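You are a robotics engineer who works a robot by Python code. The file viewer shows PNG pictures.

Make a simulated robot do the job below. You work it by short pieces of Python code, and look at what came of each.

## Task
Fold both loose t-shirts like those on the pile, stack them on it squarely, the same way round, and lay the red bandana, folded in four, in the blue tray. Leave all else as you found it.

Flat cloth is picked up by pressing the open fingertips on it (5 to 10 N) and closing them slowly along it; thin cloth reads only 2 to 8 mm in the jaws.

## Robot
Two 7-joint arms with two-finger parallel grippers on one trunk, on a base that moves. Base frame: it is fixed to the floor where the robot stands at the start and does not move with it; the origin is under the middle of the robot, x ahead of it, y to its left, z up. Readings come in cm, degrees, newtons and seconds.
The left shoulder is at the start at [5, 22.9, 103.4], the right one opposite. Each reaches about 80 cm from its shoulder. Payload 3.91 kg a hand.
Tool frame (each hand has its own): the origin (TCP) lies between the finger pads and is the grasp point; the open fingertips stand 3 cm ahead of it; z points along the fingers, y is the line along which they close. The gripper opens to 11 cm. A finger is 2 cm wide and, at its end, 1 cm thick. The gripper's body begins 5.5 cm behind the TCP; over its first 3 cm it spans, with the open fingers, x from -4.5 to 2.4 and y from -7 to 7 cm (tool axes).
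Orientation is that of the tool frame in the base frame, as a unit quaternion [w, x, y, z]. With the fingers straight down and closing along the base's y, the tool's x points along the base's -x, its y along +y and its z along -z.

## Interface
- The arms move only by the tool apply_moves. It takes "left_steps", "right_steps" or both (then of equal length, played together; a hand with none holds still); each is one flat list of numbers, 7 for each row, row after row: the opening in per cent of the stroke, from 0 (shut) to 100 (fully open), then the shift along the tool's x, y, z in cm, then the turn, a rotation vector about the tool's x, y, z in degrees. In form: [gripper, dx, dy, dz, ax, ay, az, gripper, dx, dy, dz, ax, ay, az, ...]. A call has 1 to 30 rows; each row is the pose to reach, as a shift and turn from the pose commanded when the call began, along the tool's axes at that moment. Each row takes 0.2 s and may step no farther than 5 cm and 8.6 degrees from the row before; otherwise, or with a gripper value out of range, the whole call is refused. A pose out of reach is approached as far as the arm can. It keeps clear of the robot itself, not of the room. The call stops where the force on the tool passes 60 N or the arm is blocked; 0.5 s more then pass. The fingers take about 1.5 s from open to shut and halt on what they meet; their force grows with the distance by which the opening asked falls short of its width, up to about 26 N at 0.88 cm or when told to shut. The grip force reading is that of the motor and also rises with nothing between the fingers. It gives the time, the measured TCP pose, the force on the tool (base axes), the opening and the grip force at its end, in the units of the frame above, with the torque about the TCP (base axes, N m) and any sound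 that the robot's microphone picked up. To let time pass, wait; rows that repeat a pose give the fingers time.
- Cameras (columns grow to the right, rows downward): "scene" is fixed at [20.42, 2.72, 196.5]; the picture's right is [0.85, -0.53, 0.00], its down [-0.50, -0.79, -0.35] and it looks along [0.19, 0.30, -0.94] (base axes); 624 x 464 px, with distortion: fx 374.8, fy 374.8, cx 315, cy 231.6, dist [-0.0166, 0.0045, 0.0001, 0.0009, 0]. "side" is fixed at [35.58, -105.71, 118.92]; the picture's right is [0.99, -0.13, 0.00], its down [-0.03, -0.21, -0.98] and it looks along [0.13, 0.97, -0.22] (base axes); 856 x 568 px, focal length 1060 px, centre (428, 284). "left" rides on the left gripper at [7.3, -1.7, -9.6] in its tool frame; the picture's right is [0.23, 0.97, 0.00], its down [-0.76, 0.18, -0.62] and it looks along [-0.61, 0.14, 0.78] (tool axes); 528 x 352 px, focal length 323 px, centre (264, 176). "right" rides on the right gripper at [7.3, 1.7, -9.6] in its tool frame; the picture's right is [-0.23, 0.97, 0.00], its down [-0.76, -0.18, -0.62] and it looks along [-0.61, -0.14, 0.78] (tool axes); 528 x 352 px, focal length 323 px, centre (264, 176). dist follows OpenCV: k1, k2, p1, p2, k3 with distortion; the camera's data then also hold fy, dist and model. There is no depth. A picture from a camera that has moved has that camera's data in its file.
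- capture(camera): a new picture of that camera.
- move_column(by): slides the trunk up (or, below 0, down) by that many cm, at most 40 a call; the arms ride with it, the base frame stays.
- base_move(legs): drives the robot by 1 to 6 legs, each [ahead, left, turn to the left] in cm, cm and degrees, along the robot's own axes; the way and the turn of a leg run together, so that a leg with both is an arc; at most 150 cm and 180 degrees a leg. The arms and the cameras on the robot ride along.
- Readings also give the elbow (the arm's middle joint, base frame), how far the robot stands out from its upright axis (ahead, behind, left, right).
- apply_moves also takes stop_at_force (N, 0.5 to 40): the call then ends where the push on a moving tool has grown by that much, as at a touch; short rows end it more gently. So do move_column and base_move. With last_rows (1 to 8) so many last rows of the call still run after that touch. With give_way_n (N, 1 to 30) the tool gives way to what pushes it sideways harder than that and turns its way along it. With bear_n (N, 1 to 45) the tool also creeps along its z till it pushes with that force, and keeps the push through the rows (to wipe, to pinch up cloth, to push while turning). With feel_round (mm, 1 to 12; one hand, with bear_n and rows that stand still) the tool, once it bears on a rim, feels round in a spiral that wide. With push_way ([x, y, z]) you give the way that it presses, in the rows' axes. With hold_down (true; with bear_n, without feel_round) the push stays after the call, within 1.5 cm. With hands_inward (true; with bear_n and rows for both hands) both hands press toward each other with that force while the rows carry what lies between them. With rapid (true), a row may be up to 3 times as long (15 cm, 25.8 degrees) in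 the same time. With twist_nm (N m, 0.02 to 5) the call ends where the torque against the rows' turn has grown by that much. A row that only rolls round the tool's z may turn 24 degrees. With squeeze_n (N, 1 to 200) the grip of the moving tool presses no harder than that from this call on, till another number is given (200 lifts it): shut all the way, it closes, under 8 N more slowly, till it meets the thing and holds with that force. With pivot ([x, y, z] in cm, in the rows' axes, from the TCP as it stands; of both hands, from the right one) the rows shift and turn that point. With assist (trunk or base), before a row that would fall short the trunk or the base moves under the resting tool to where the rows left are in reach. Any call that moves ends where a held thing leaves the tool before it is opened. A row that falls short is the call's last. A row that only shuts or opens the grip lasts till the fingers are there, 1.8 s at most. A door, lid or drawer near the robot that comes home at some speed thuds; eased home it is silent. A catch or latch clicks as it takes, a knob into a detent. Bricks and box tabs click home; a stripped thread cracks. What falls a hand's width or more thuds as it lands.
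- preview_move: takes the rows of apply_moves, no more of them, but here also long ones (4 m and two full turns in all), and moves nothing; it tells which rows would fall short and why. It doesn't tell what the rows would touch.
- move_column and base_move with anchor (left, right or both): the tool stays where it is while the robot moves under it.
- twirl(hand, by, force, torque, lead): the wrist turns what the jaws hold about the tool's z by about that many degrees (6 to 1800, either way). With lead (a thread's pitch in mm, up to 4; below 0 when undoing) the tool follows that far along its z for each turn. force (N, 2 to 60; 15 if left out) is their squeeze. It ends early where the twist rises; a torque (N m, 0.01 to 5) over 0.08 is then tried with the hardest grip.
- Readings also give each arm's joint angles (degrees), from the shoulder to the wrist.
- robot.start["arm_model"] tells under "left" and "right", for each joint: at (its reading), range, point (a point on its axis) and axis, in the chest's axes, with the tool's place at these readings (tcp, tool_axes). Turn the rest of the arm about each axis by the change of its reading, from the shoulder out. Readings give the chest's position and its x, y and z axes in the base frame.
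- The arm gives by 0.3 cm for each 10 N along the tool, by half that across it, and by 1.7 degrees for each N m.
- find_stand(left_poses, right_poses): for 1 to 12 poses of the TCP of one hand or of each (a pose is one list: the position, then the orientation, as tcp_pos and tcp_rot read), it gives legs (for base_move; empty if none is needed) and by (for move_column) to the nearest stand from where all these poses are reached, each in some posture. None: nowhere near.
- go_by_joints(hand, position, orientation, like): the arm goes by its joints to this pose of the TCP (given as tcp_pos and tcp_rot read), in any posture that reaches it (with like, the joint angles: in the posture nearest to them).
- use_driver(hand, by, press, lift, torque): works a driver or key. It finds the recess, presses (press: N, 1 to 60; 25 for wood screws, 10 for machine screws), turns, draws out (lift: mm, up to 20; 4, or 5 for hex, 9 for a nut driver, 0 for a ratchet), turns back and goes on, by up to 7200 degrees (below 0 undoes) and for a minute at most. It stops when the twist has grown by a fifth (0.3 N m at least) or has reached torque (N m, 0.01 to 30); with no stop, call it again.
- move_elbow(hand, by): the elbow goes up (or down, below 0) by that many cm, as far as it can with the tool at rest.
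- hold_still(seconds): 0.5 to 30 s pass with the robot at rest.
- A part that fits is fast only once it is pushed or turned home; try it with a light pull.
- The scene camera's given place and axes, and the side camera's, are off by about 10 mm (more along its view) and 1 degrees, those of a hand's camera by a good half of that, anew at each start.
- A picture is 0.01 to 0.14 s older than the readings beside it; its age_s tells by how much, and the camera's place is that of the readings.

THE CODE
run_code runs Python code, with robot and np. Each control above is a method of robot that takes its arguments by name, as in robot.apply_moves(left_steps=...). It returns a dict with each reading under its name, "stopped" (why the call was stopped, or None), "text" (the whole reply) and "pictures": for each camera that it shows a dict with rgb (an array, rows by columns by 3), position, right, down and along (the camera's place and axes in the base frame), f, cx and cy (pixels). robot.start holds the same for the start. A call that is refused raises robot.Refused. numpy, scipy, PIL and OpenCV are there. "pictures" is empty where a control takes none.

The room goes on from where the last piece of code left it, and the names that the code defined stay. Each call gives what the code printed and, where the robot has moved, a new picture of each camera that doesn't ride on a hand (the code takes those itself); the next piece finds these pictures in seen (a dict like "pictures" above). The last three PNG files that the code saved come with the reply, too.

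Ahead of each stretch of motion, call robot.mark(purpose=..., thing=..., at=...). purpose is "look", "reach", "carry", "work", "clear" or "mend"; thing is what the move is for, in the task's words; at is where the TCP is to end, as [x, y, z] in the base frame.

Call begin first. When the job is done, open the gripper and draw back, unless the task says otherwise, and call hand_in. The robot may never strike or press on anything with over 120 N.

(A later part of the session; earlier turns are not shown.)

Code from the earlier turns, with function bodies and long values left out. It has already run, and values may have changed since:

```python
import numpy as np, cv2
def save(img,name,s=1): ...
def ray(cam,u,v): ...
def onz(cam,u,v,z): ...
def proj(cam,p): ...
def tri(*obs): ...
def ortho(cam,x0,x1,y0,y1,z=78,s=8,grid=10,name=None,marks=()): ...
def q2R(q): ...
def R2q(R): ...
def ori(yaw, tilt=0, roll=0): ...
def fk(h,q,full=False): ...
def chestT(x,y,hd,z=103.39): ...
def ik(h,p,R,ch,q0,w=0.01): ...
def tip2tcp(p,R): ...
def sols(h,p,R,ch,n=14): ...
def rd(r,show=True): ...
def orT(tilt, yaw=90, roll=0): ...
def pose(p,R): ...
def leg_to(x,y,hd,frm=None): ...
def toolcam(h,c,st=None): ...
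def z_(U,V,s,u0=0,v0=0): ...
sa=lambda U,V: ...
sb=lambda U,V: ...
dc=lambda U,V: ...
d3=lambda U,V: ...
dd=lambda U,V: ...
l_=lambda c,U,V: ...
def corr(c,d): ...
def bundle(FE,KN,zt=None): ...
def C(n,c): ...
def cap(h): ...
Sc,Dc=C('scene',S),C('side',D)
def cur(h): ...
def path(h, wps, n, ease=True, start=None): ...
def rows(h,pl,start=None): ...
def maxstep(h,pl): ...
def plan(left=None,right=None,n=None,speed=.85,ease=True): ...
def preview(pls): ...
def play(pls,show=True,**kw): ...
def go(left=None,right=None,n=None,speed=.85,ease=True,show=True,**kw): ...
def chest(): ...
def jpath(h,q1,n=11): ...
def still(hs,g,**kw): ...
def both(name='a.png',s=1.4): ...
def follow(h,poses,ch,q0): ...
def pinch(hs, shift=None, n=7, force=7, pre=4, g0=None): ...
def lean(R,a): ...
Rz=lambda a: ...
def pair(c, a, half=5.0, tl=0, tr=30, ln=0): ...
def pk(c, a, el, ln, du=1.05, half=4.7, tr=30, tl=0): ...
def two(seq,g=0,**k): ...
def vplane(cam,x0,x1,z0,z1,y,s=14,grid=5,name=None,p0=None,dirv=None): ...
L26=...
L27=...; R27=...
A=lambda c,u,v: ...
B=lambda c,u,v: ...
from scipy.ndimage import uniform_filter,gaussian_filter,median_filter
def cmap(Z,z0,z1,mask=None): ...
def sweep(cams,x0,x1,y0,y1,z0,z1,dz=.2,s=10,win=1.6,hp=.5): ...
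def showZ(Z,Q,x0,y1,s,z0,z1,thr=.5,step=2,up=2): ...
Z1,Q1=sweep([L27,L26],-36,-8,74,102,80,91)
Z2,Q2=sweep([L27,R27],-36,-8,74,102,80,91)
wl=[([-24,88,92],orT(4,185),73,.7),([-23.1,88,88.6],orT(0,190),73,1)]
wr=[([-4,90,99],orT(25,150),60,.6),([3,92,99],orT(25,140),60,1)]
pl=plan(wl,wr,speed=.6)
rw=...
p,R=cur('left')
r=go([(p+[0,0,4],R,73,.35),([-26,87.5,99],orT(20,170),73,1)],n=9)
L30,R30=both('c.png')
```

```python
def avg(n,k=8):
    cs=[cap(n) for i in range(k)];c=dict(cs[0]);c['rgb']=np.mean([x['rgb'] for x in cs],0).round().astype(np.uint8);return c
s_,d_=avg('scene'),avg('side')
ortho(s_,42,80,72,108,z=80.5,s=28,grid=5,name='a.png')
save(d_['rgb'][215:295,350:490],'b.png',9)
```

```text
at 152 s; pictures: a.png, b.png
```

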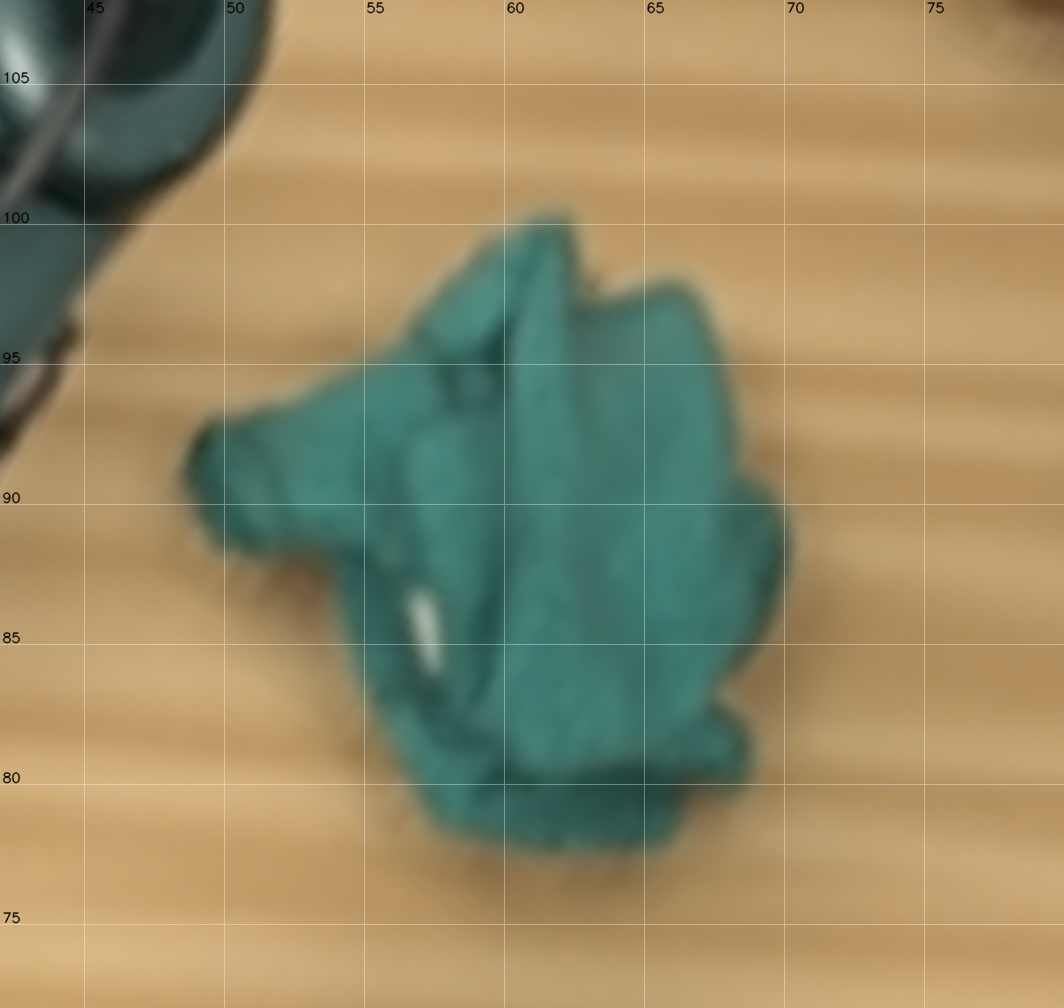

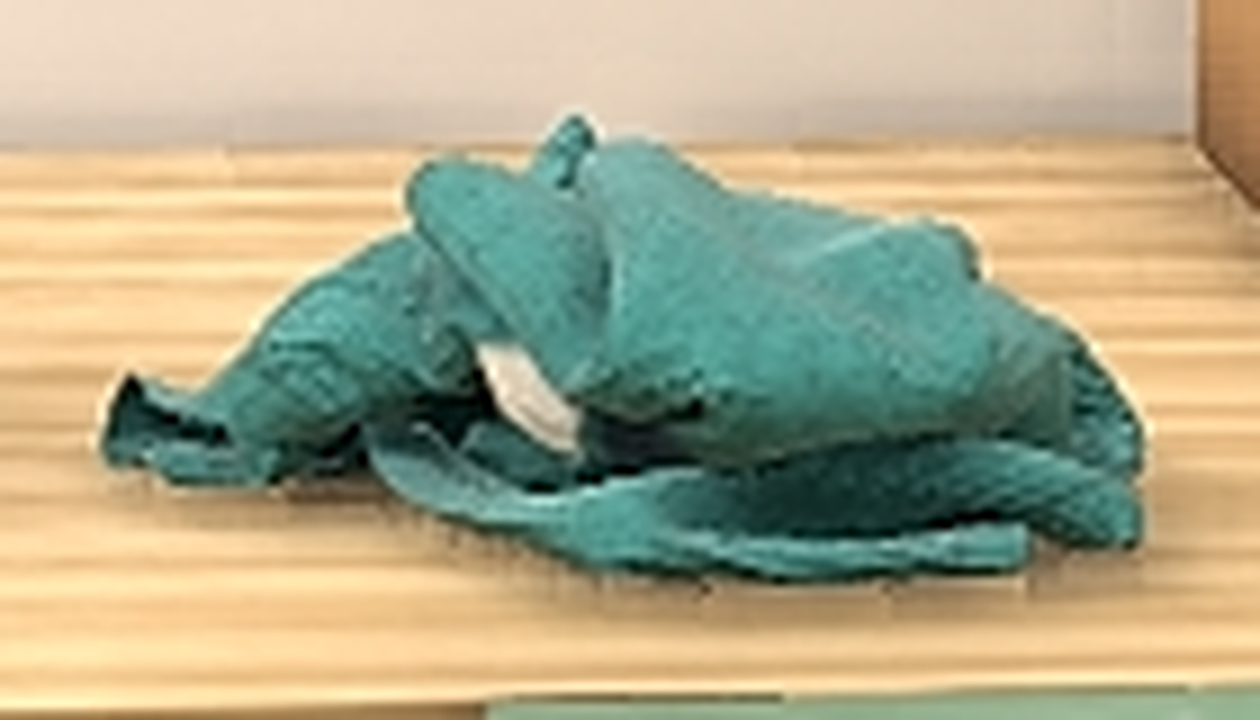

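```python
robot.mark(purpose='reach',thing='teal t-shirt',at=[54,90,98])
r=rd(robot.base_move(legs=[leg_to(23,48,90)]),False)
d_=avg('side',4);save(d_['rgb'][210:310,0:120],'c.png',8)
pl=plan([([14,88,100],orT(20,120),50)],[([56,90,97],orT(28,90),90)],speed=.9);r=preview(pl)
if 'every row' in r['text']:
    r=play(pl)
    T1=cap('right');save(T1['rgb'],'a.png',2.4)
    ortho(T1,42,80,72,108,z=81,s=28,grid=5,name='b.png')
```

```text
9 rows; every row is in reach
t 156.6 stopped: None
  left tcp [ 14.41  87.11 102.82] tip [ 13.9   88.01 100.  ] z [-0.17  0.3  -0.94] F [0.1, 0.0, 0.2] gap 5.61 grip 0.1 q [130.0, 26.8, -99.4, 112.7, -72.5, 93.2, 111.8] elb [-11.79, 75.42, 121.7]
  right tcp [55.98 88.59 99.61] tip [55.97 89.99 96.96] z [-0.    0.47 -0.88] F [0.0, -0.5, 0.6] gap 9.8 grip 0.0 q [104.0, 80.1, -77.0, 126.8, -92.2, 90.8, 46.4] elb [76.49, 60.4, 105.8]
  base [23.67, 48.34, 89.9] chest [23.38, 48.33, 103.56]
at 157 s; pictures: scene, side, c.png, a.png, b.png
```

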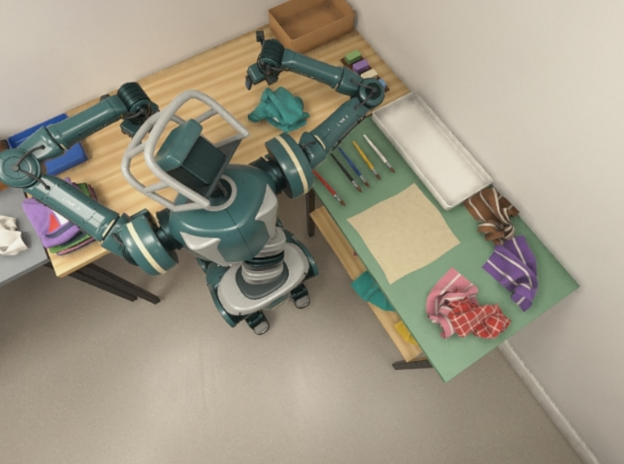

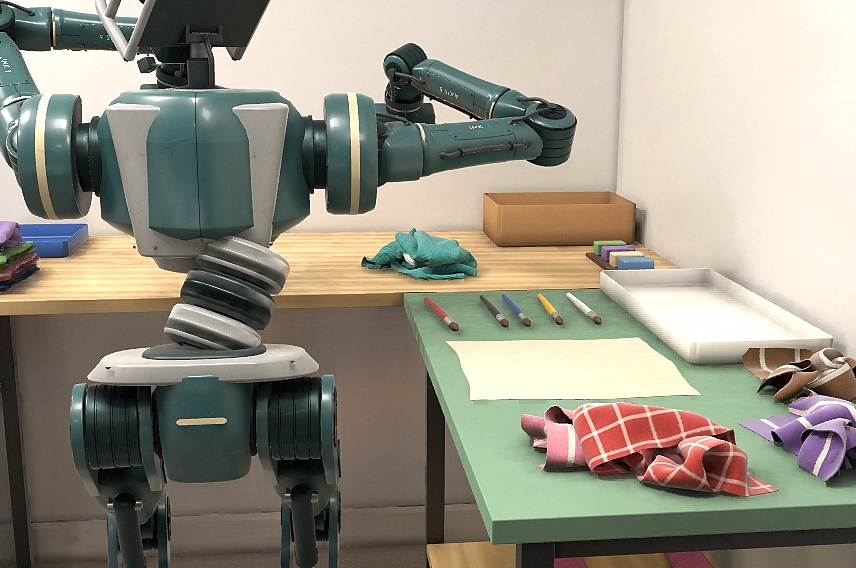

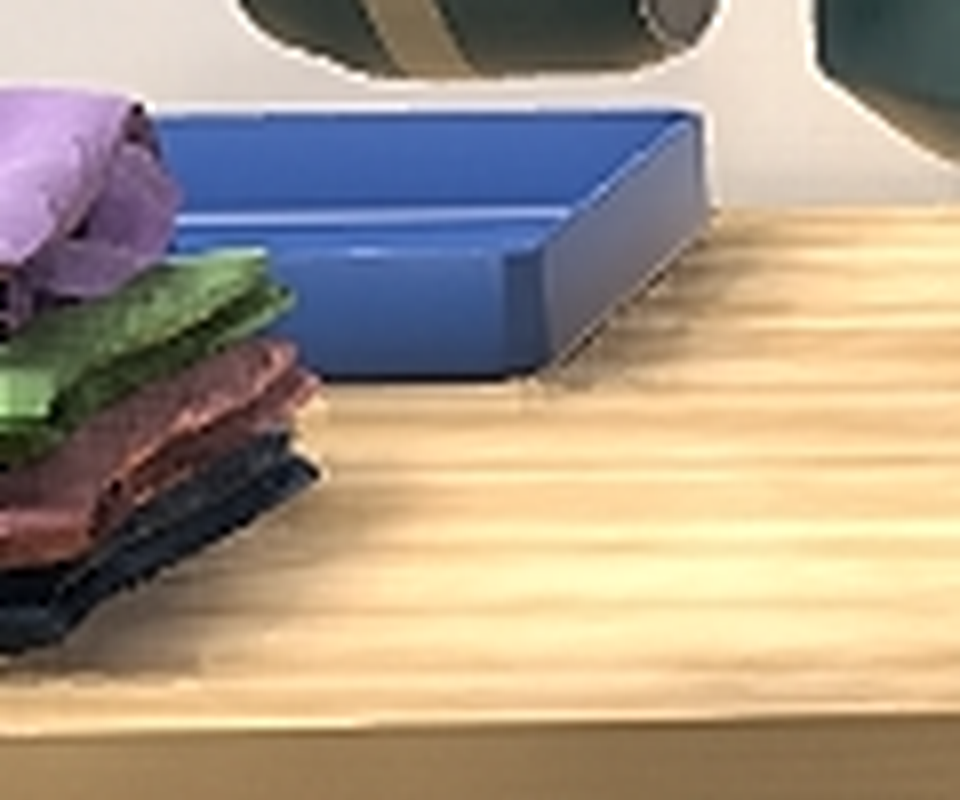

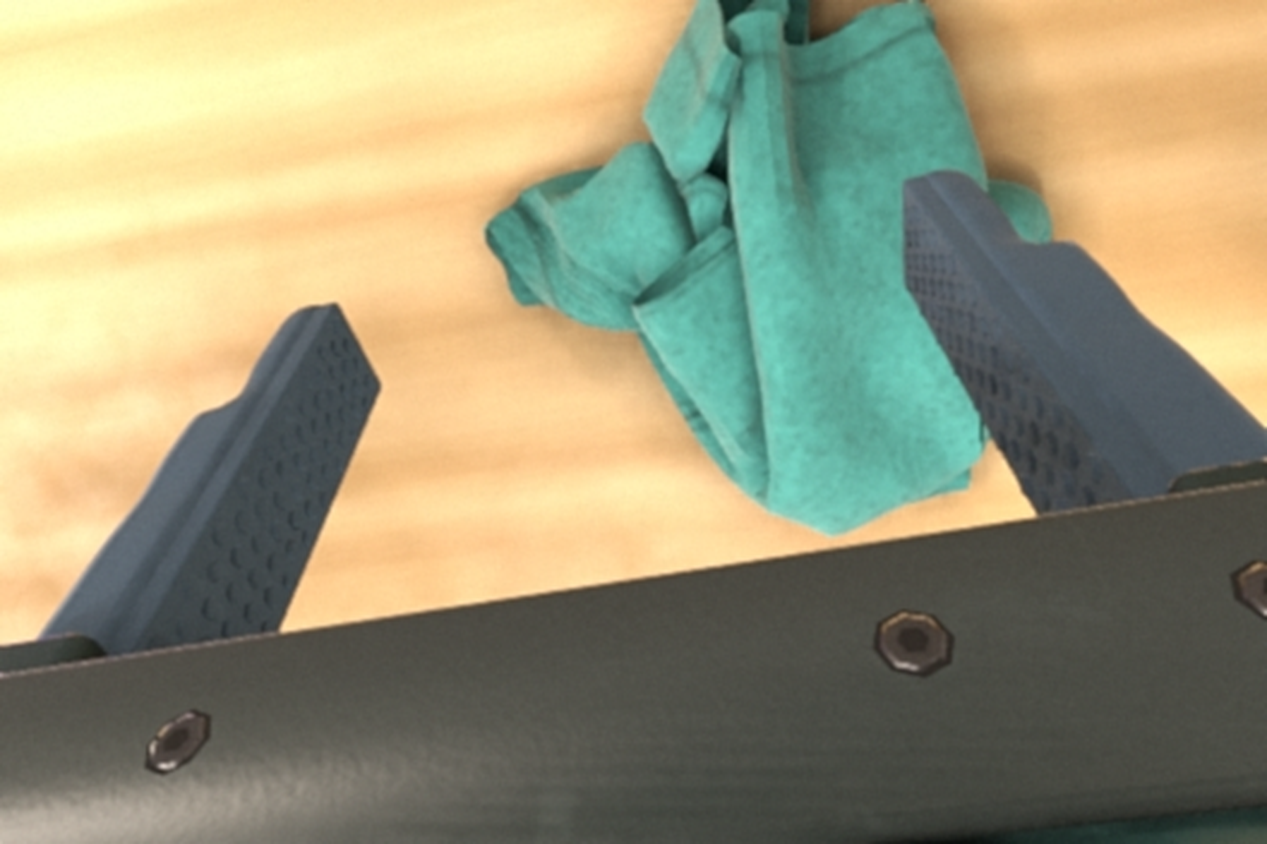

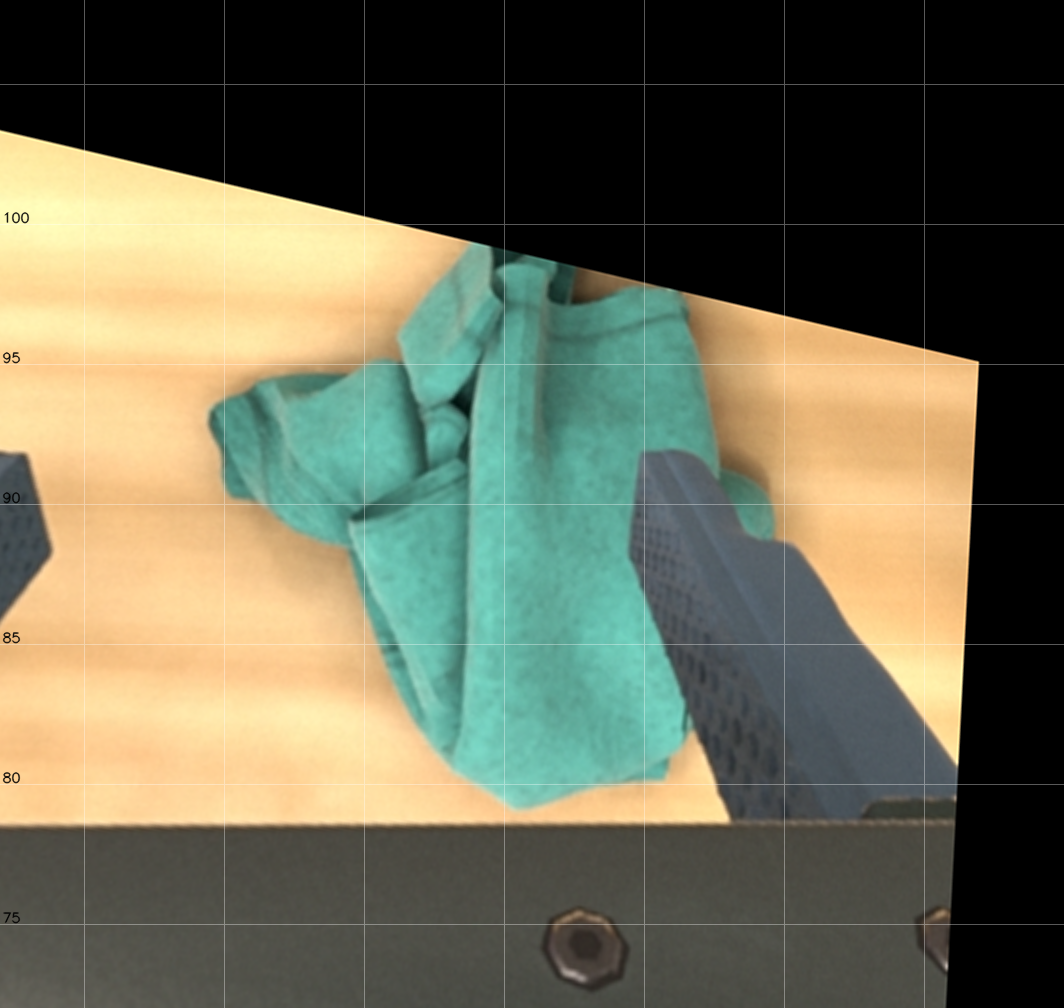

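```python
def enh(img,s=4,clip=3):
    lab=cv2.cvtColor(cv2.resize(img,None,fx=s,fy=s,interpolation=cv2.INTER_CUBIC),cv2.COLOR_RGB2LAB)
    lab[:,:,0]=cv2.createCLAHE(clip,(4,4)).apply(lab[:,:,0]);return cv2.cvtColor(lab,cv2.COLOR_LAB2RGB)
T1=avg('right',6);d_=avg('side',6);s_=avg('scene',6)
save(enh(T1['rgb'][0:235,190:450],4.5),'a.png')
save(enh(d_['rgb'][215:295,350:490],9,2),'b.png')
sd=lambda U,V:(d_,*z_(U,V,9,350,215));t1=lambda U,V:(T1,*z_(U,V,2.4))
print('c2',tri(t1(635,303),sd(408,190)),'c1',tri(t1(925,3),sd(965,235)),'sleeve',tri(t1(487,232),sd(128,378)),'peak',tri(t1(770,10),sd(630,140)),tri(t1(737,55),sd(575,118)))
```

```text
c2 (array([55.16, 89.54, 84.36]), [0.19, 0.19]) c1 (array([67.38, 97.33, 81.4 ]), [1.09, 1.09]) sleeve (array([49.47, 93.29, 79.78]), [0.23, 0.23]) peak (array([60.98, 97.65, 83.86]), [0.07, 0.07]) (array([59.66, 96.41, 84.6 ]), [0.03, 0.03])
at 157 s; pictures: a.png, b.png
```

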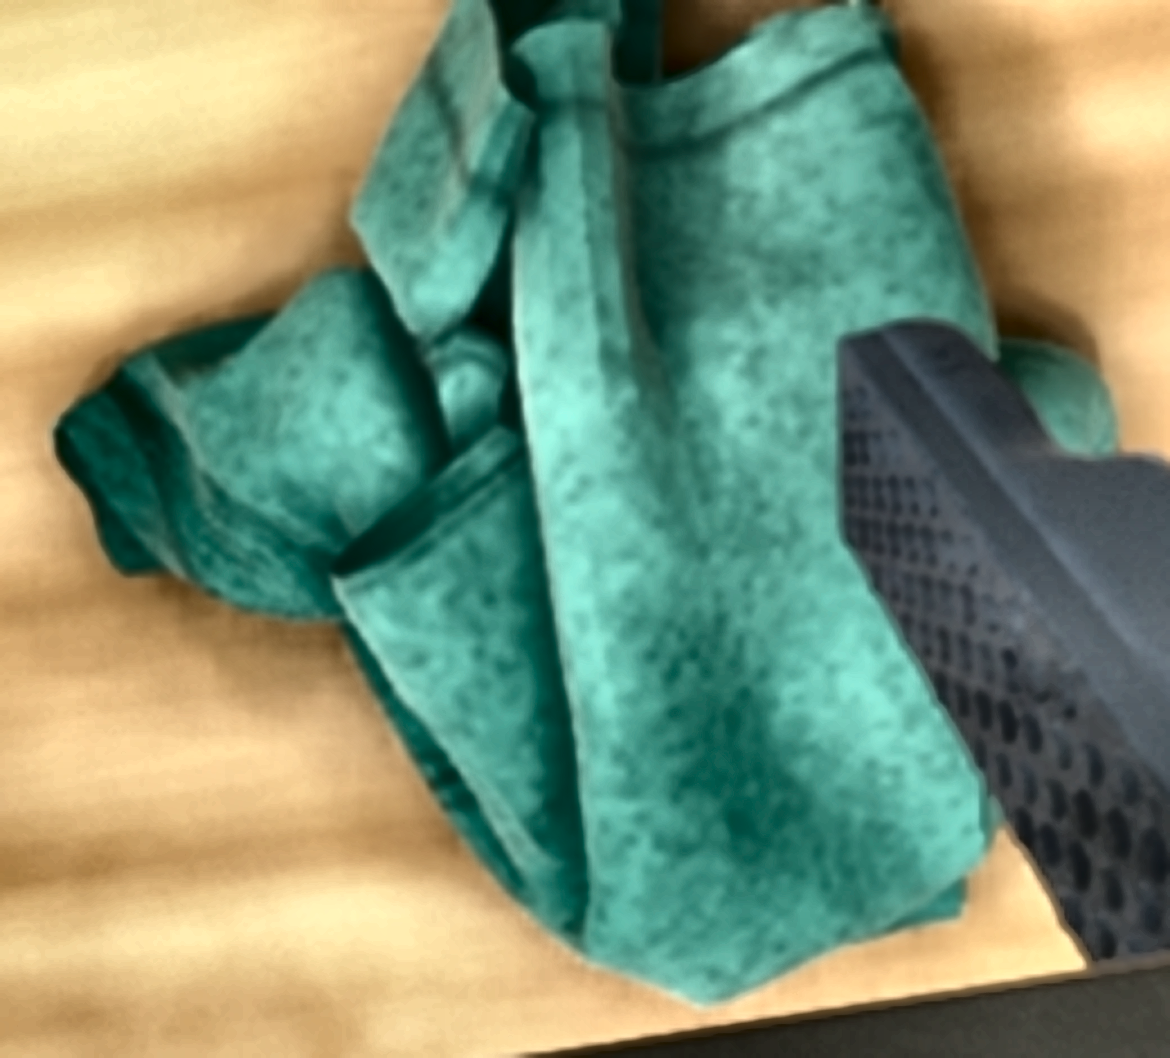

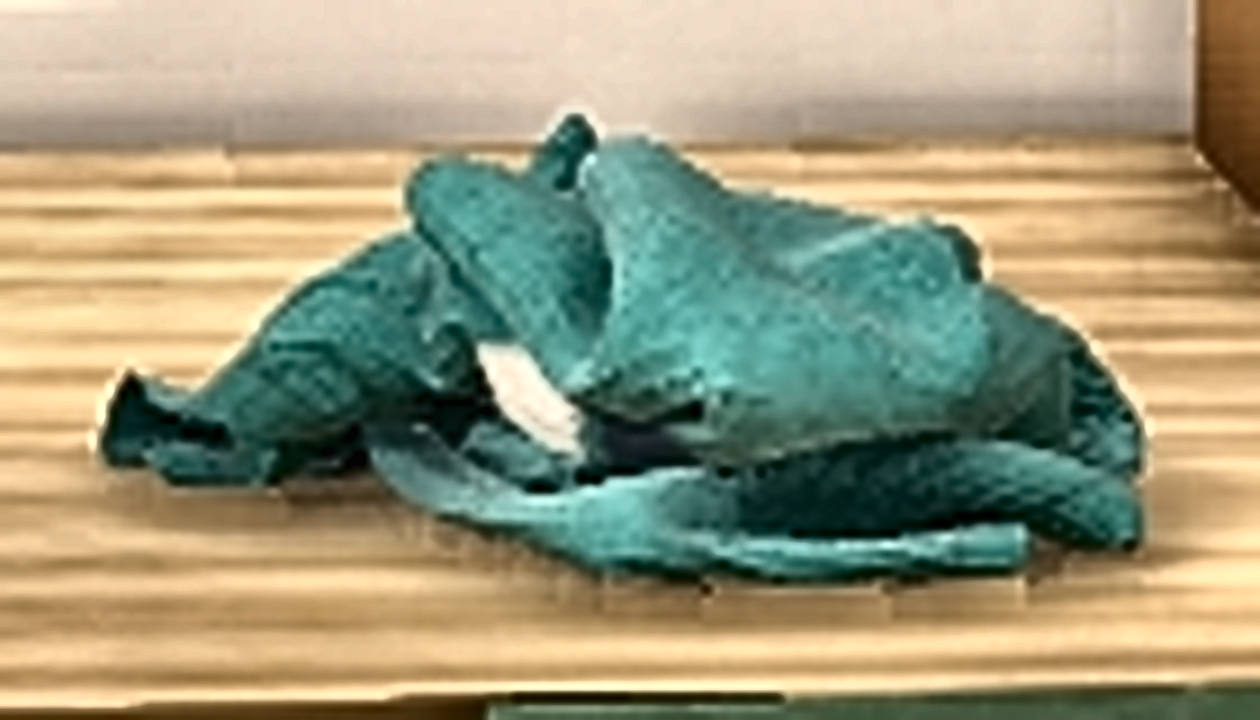

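```python
robot.mark(purpose='reach',thing='teal t-shirt, hem corners',at=[66,100,95])
r=rd(robot.base_move(legs=[leg_to(24,53,63)]),False)
pl=plan([([50,99,94],orT(35,15),45)],[([68,101,93],orT(18,90),45)],speed=.9);r=preview(pl)
if 'every row' in r['text']:
    r=play(pl)
    TL2,T2=avg('left',4),avg('right',4)
    save(TL2['rgb'],'a.png',2.4);save(T2['rgb'],'b.png',2.4)
```

```text
13 rows; every row is in reach
t 161.4 stopped: None
  left tcp [48.36 98.63 96.47] tip [50.02 99.07 94.01] z [ 0.55  0.15 -0.82] F [0.0, 0.0, -0.2] gap 5.01 grip 0.1 q [106.5, 25.0, -95.6, 96.0, -89.6, 58.0, 26.3] elb [7.9, 97.62, 111.61]
  right tcp [ 68.02 100.08  95.79] tip [ 68.02 101.01  92.94] z [ 0.    0.31 -0.95] F [-0.5, -0.3, 0.0] gap 4.99 grip 0.1 q [97.1, 30.9, -82.5, 67.6, -91.8, 84.9, 10.4] elb [71.39, 65.12, 107.21]
  base [24.09, 52.66, 63.1] chest [23.67, 52.89, 103.54]
at 161 s; pictures: scene, side, a.png, b.png
```

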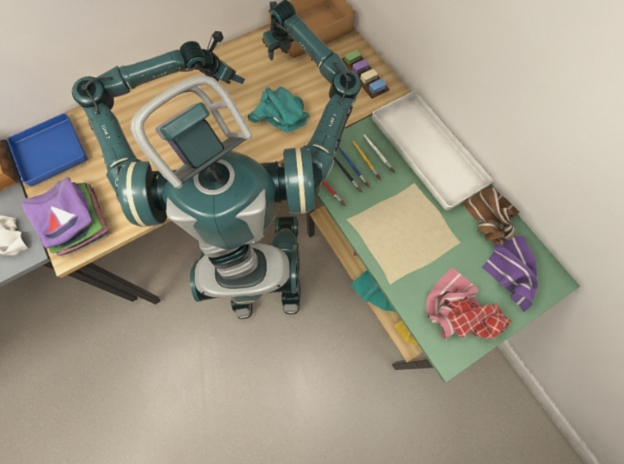

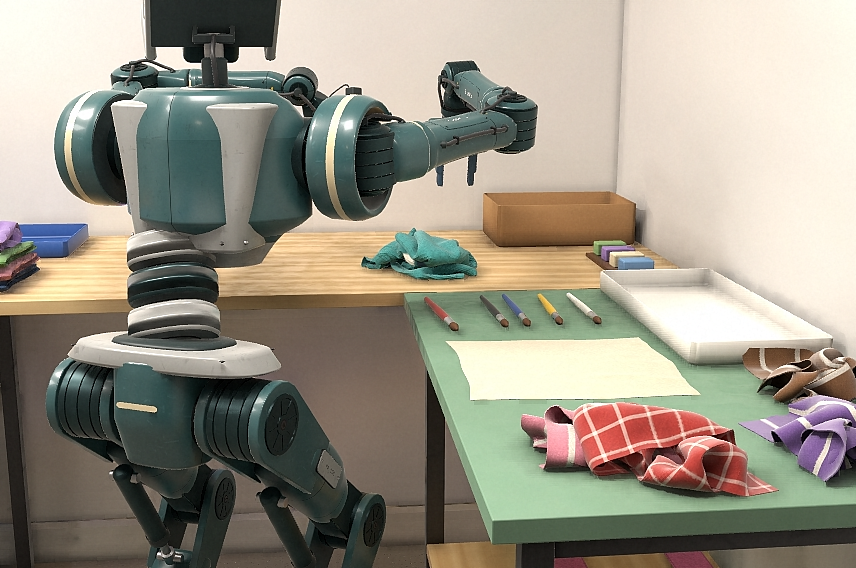

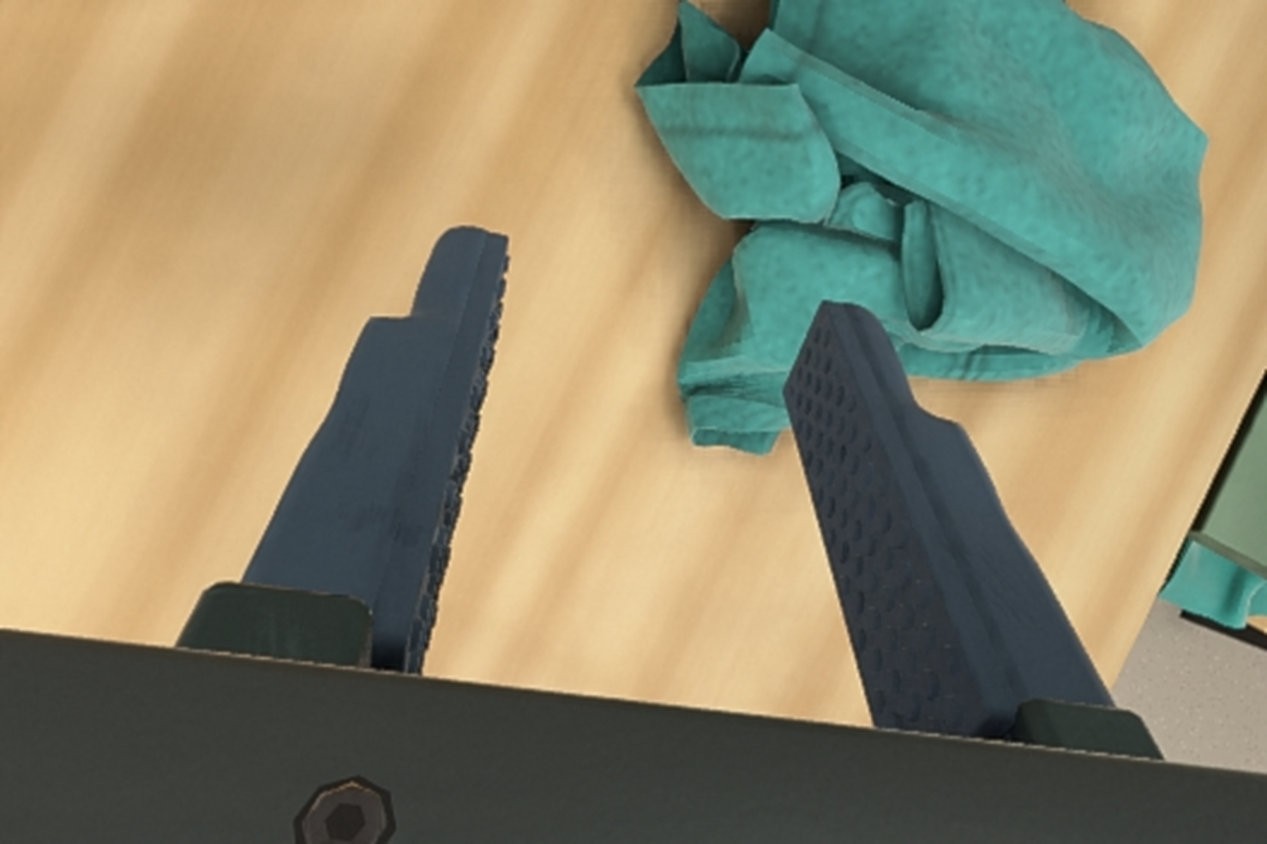

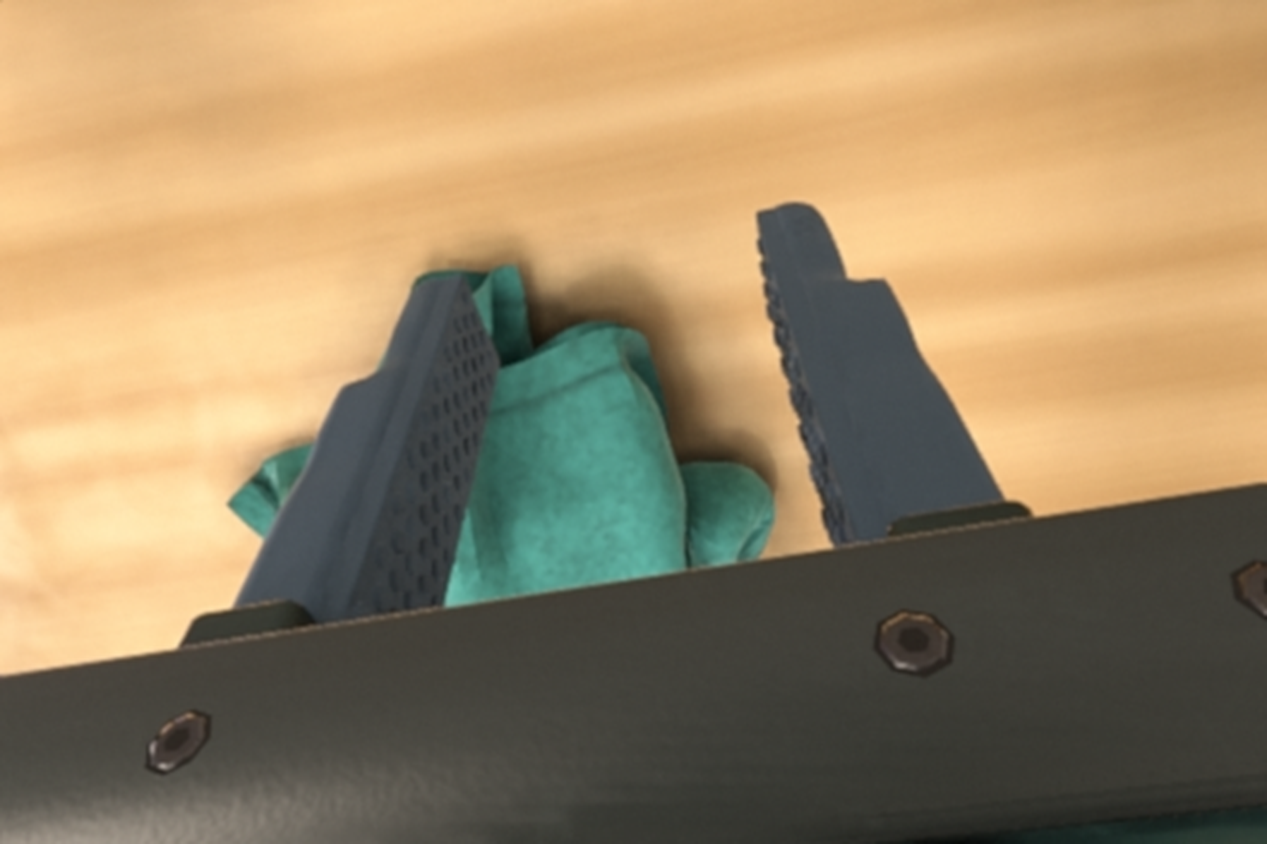

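```python
tl=lambda U,V:(TL2,*z_(U,V,2.4));t2=lambda U,V:(T2,*z_(U,V,2.4))
print('corner2',tri(tl(798,85),t1(740,57),sd(575,118)))
print('flap left',tri(tl(638,87),t2(415,280)))
print('flap lower',tri(tl(722,217),t1(645,115)),tri(tl(828,218),t1(682,181)))
print('lobe',tri(tl(682,3),t2(517,266)))
print('ridge',tri(tl(768,29),t1(781,12)))
print('c1 top',tri(t1(922,3),t2(614,327)),tri(t1(930,22),t2(622,365)))
print('seam fold',tri(tl(925,330),t1(635,303)))
save(enh(TL2['rgb'][0:160,250:430],7,2),'a.png')
save(enh(T2['rgb'][95:260,160:340],6,2),'b.png')
print(TL2['position'],T2['position'])
```

```text
corner2 (array([59.54, 96.67, 84.29]), [0.49, 0.32, 0.32])
flap left (array([ 59.  , 100.84,  78.52]), [0.32, 0.32])
flap lower (array([56.18, 96.46, 78.75]), [0.0, 0.0]) (array([57.18, 93.48, 81.03]), [0.0, 0.0])
lobe (array([ 62.68, 100.58,  77.94]), [0.43, 0.43])
ridge (array([61.51, 98.15, 81.49]), [0.03, 0.03])
c1 top (array([66.25, 97.68, 80.67]), [0.15, 0.15]) (array([66.26, 96.7 , 81.67]), [0.0, 0.0])
seam fold (array([54.81, 89.52, 83.02]), [0.01, 0.01])
[ 48.42354982 100.76017534 106.69397415] [ 69.89263352 103.55156429 106.3585205 ]
at 161 s; pictures: a.png, b.png
```

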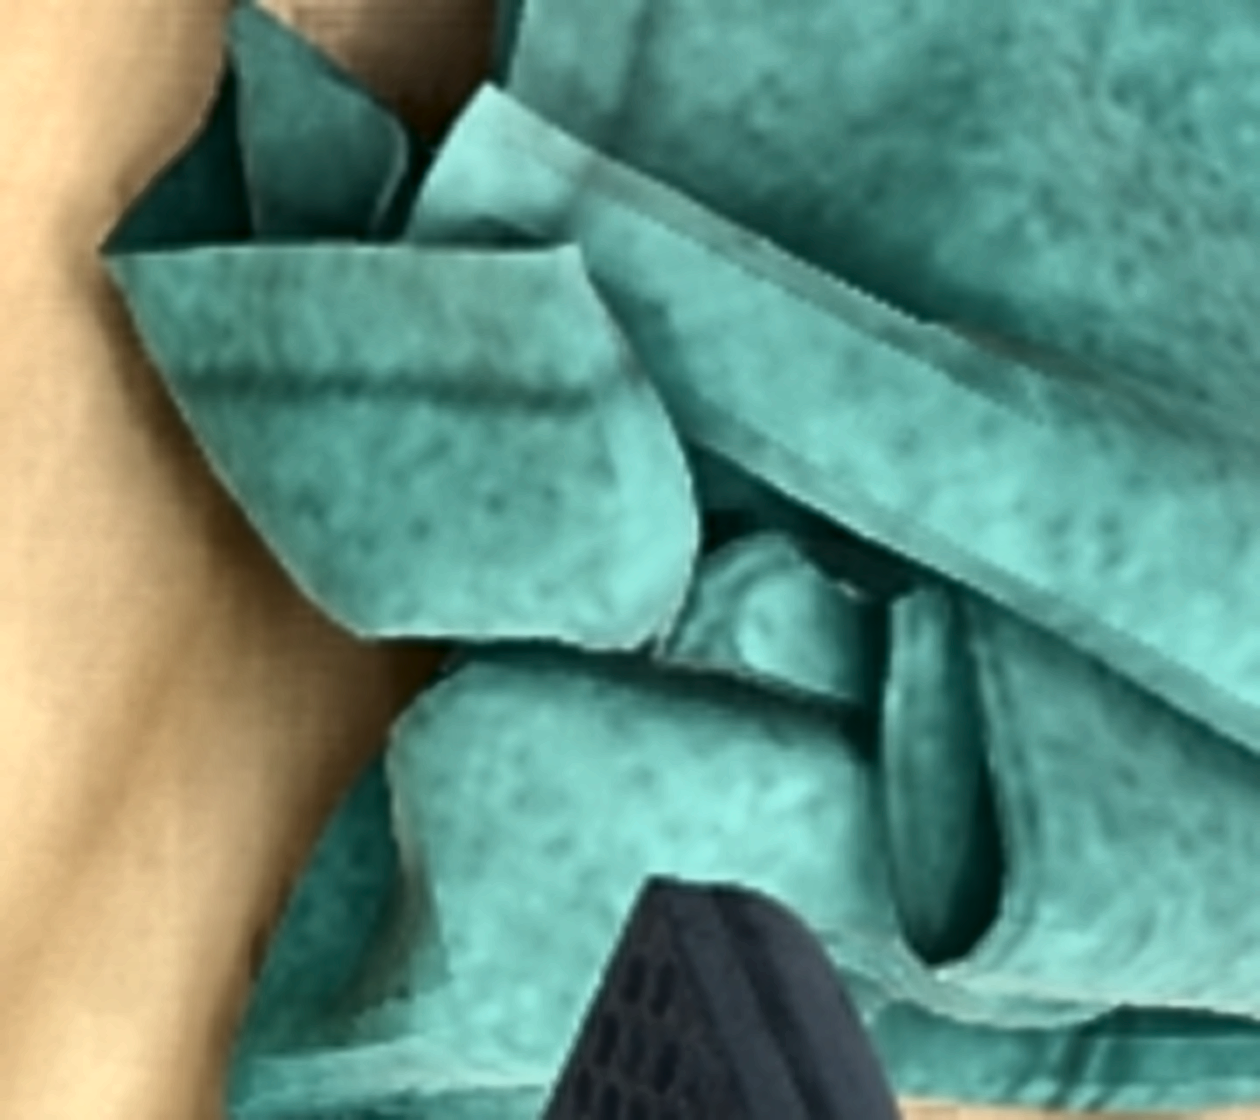

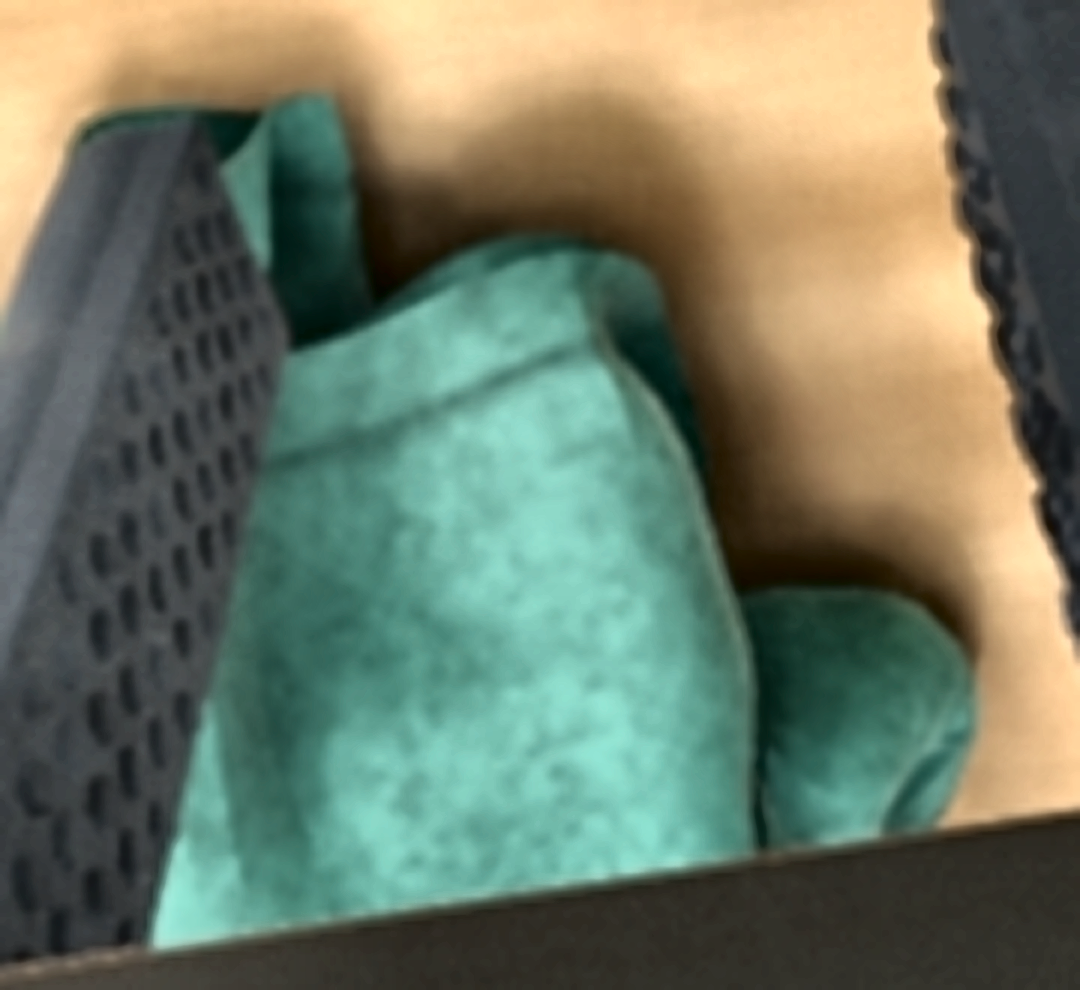

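```python
robot.mark(purpose='reach',thing='teal t-shirt, raised hem corner',at=[58.5,96,90])
pl=plan([([58.3,96.0,87.3],orT(15,70),28)],[([74,96,95],orT(33,130),45)],speed=.8);r=preview(pl)
if 'every row' in r['text']:
    r=play(pl)
    TL3,T3=avg('left',4),avg('right',4)
    save(TL3['rgb'],'a.png',2.4);save(T3['rgb'],'b.png',2.4)
    save(avg('side',4)['rgb'][190:295,350:490],'c.png',8)
```

```text
11 rows; every row is in reach
t 164.0 stopped: None
  left tcp [58.   95.17 90.14] tip [58.26 95.9  87.24] z [ 0.09  0.24 -0.97] F [0.5, -0.6, -0.1] gap 3.29 grip 0.0 q [103.7, -12.6, -102.4, 54.7, -84.7, 81.1, 73.7] elb [26.31, 89.7, 110.19]
  right tcp [75.05 94.75 97.56] tip [74.01 96.01 95.05] z [-0.35  0.42 -0.84] F [-0.9, -0.2, -0.1] gap 4.99 grip 0.1 q [90.7, 44.2, -70.3, 63.0, -74.6, 85.5, -46.6] elb [75.08, 58.9, 104.52]
  base [24.09, 52.66, 63.1] chest [23.67, 52.89, 103.54]
at 164 s; pictures: scene, side, a.png, b.png, c.png
```

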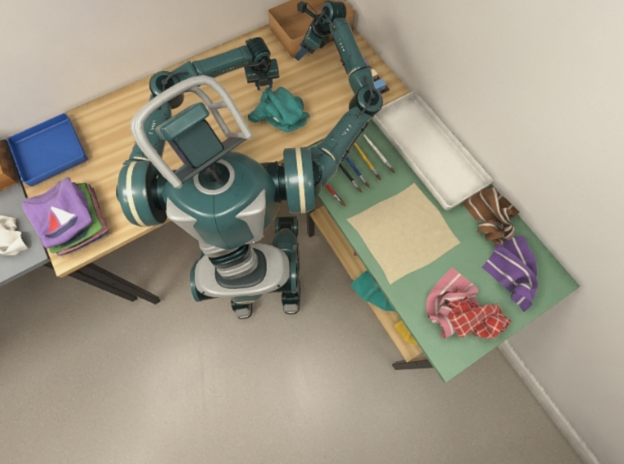

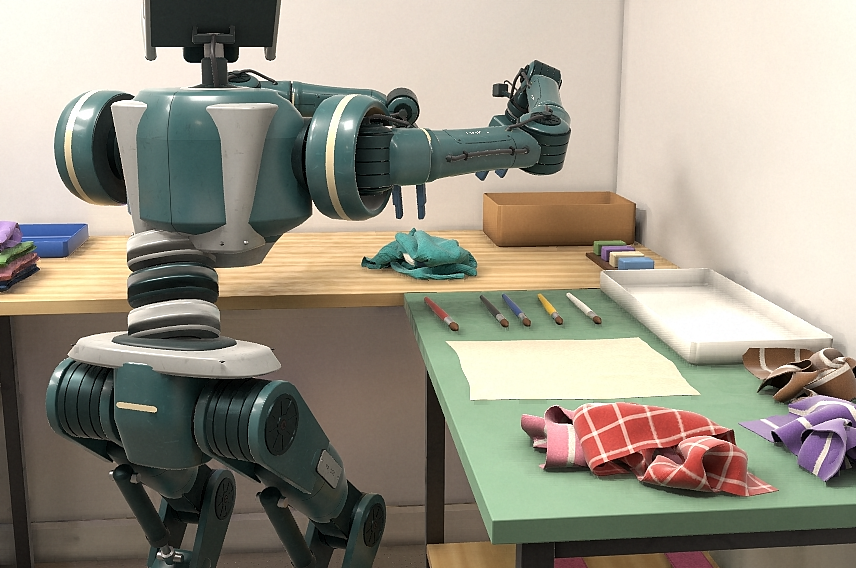

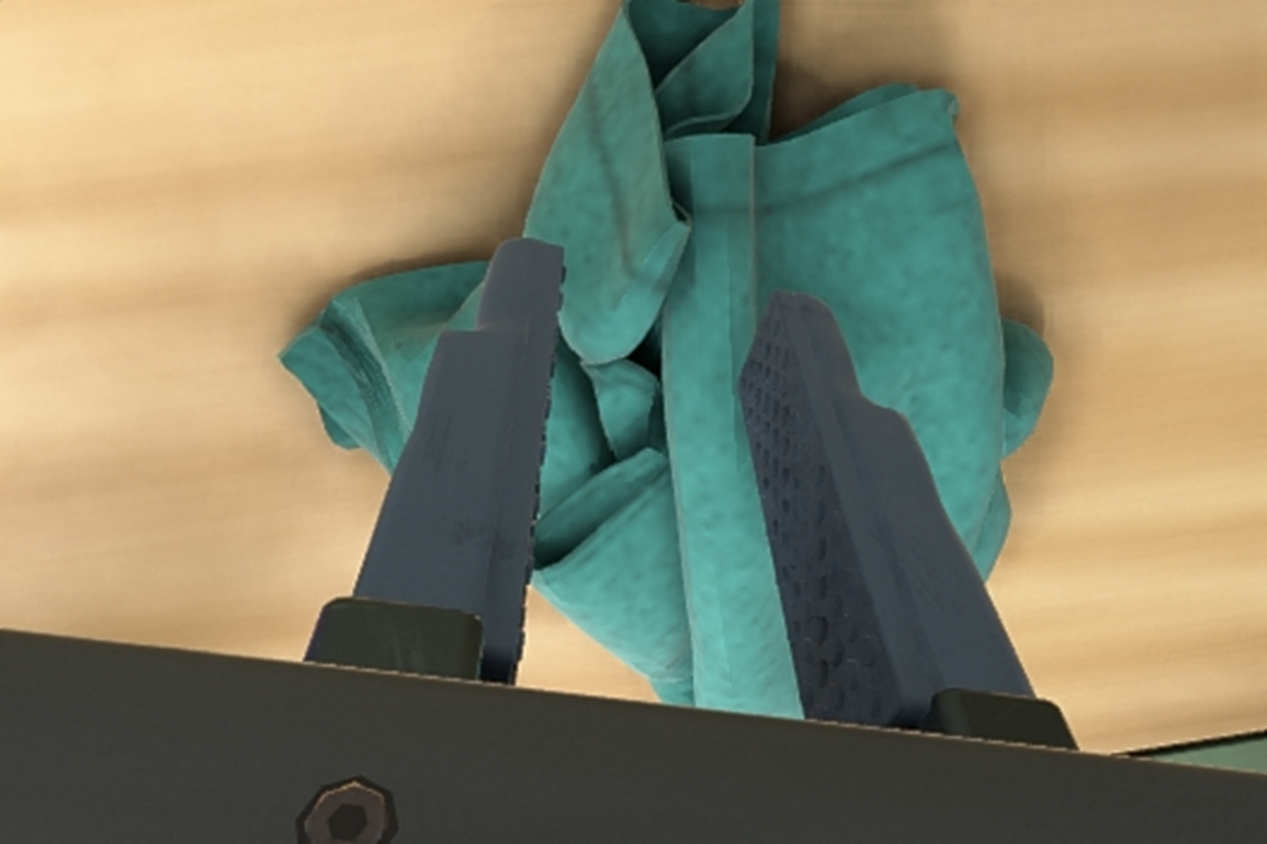

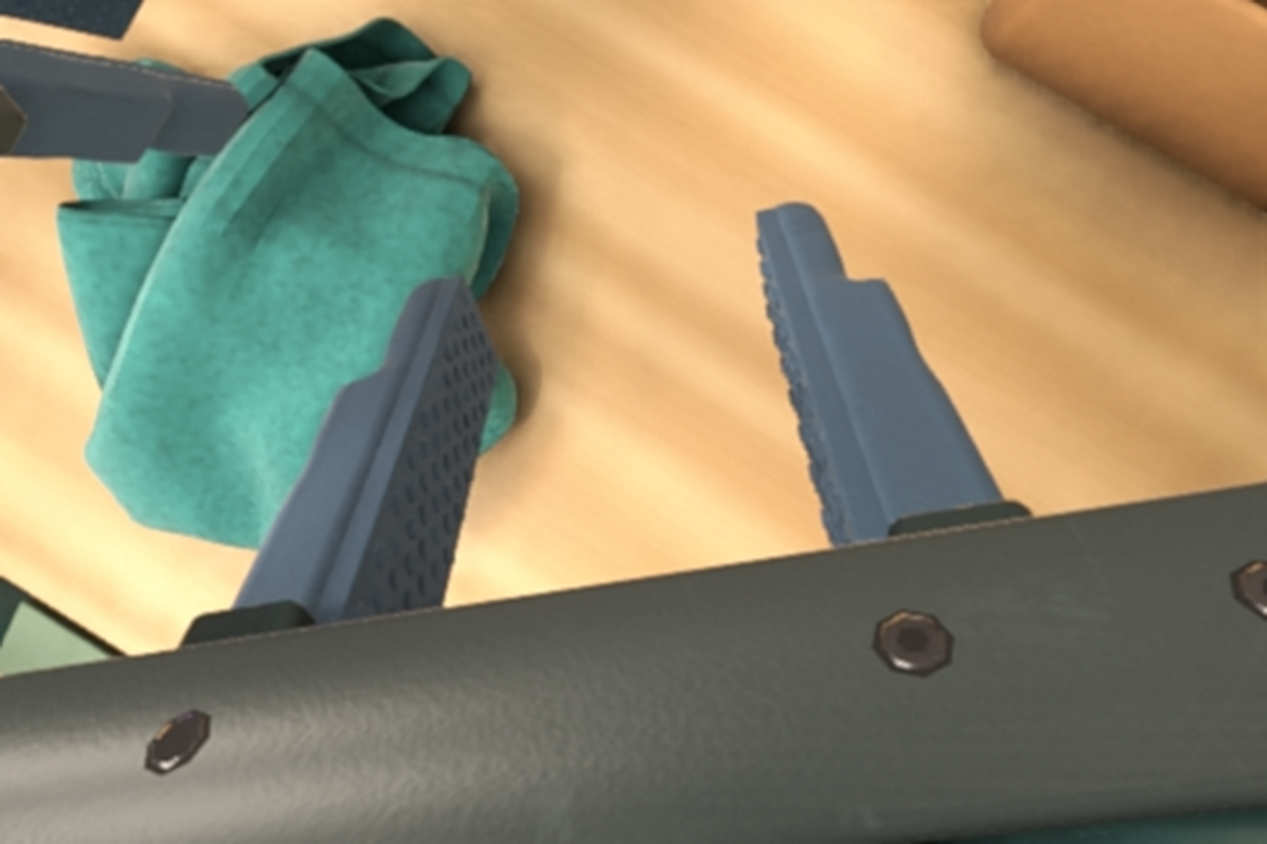

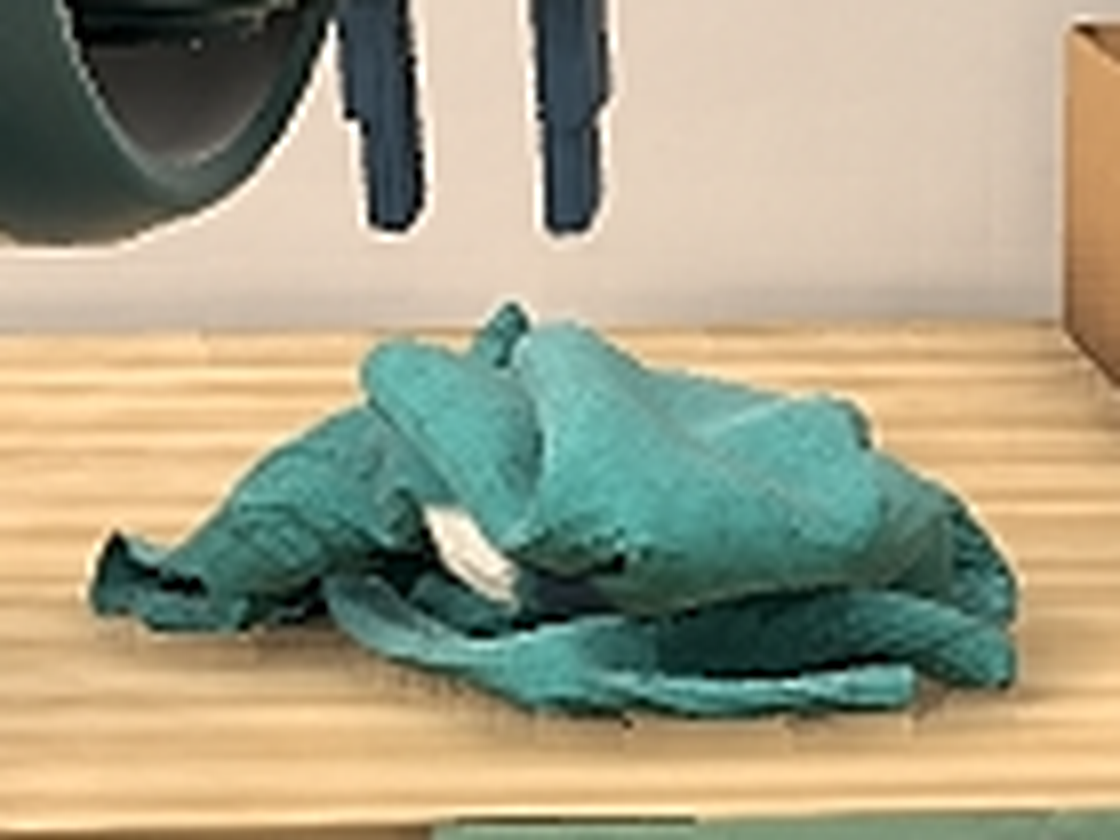

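```python
tl3=lambda U,V:(TL3,*z_(U,V,2.4));t3=lambda U,V:(T3,*z_(U,V,2.4))
print('corner2',tri(tl3(688,225),tl(798,85)),tri(tl3(688,225),sd(585,125)),'ridge end',tri(tl3(752,136),t3(310,48),tl(768,29)),'c1',tri(tl3(950,95),t3(495,160),t2(614,327)))
print('flap low',tri(tl3(590,362),tl(828,218)),'flap far',tri(tl3(622,8),tl(638,87),t3(385,18)))
def fingers(p,R,gap,h=3):
    out=[]
    for sg in(-1,1):
        q=[np.array(p)+R@np.array([x,sg*y,z]) for x,y,z in((1,gap/2,0),(1,gap/2+1,0),(-1,gap/2+1,0),(-1,gap/2,0))]
        out.append(np.array(q))
    return out
def drawf(cam,p,R,gap,s=2.4,im=None):
    if im is None: im=cv2.resize(cam['rgb'],None,fx=s,fy=s,interpolation=cv2.INTER_CUBIC)
    for q in fingers(p,R,gap): cv2.polylines(im,[((proj(cam,q)+.5)*s).astype(np.int32)],True,(255,0,0),1,cv2.LINE_AA)
    return im
save(drawf(TL3,[58.3,96.9,83],orT(15,70),3.2),'a.png')
```

```text
corner2 (array([59.24, 96.8 , 83.95]), [0.07, 0.07]) (array([59.58, 96.76, 84.33]), [0.38, 0.38]) ridge end (array([60.29, 98.18, 84.23]), [0.29, 0.32, 0.29]) c1 (array([65.98, 97.94, 80.8 ]), [0.24, 0.18, 0.21])
flap low (array([56.78, 93.72, 82.31]), [0.12, 0.12]) flap far (array([ 58.8 , 100.92,  78.76]), [0.09, 0.24, 0.33])
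at 164 s; pictures: a.png
```

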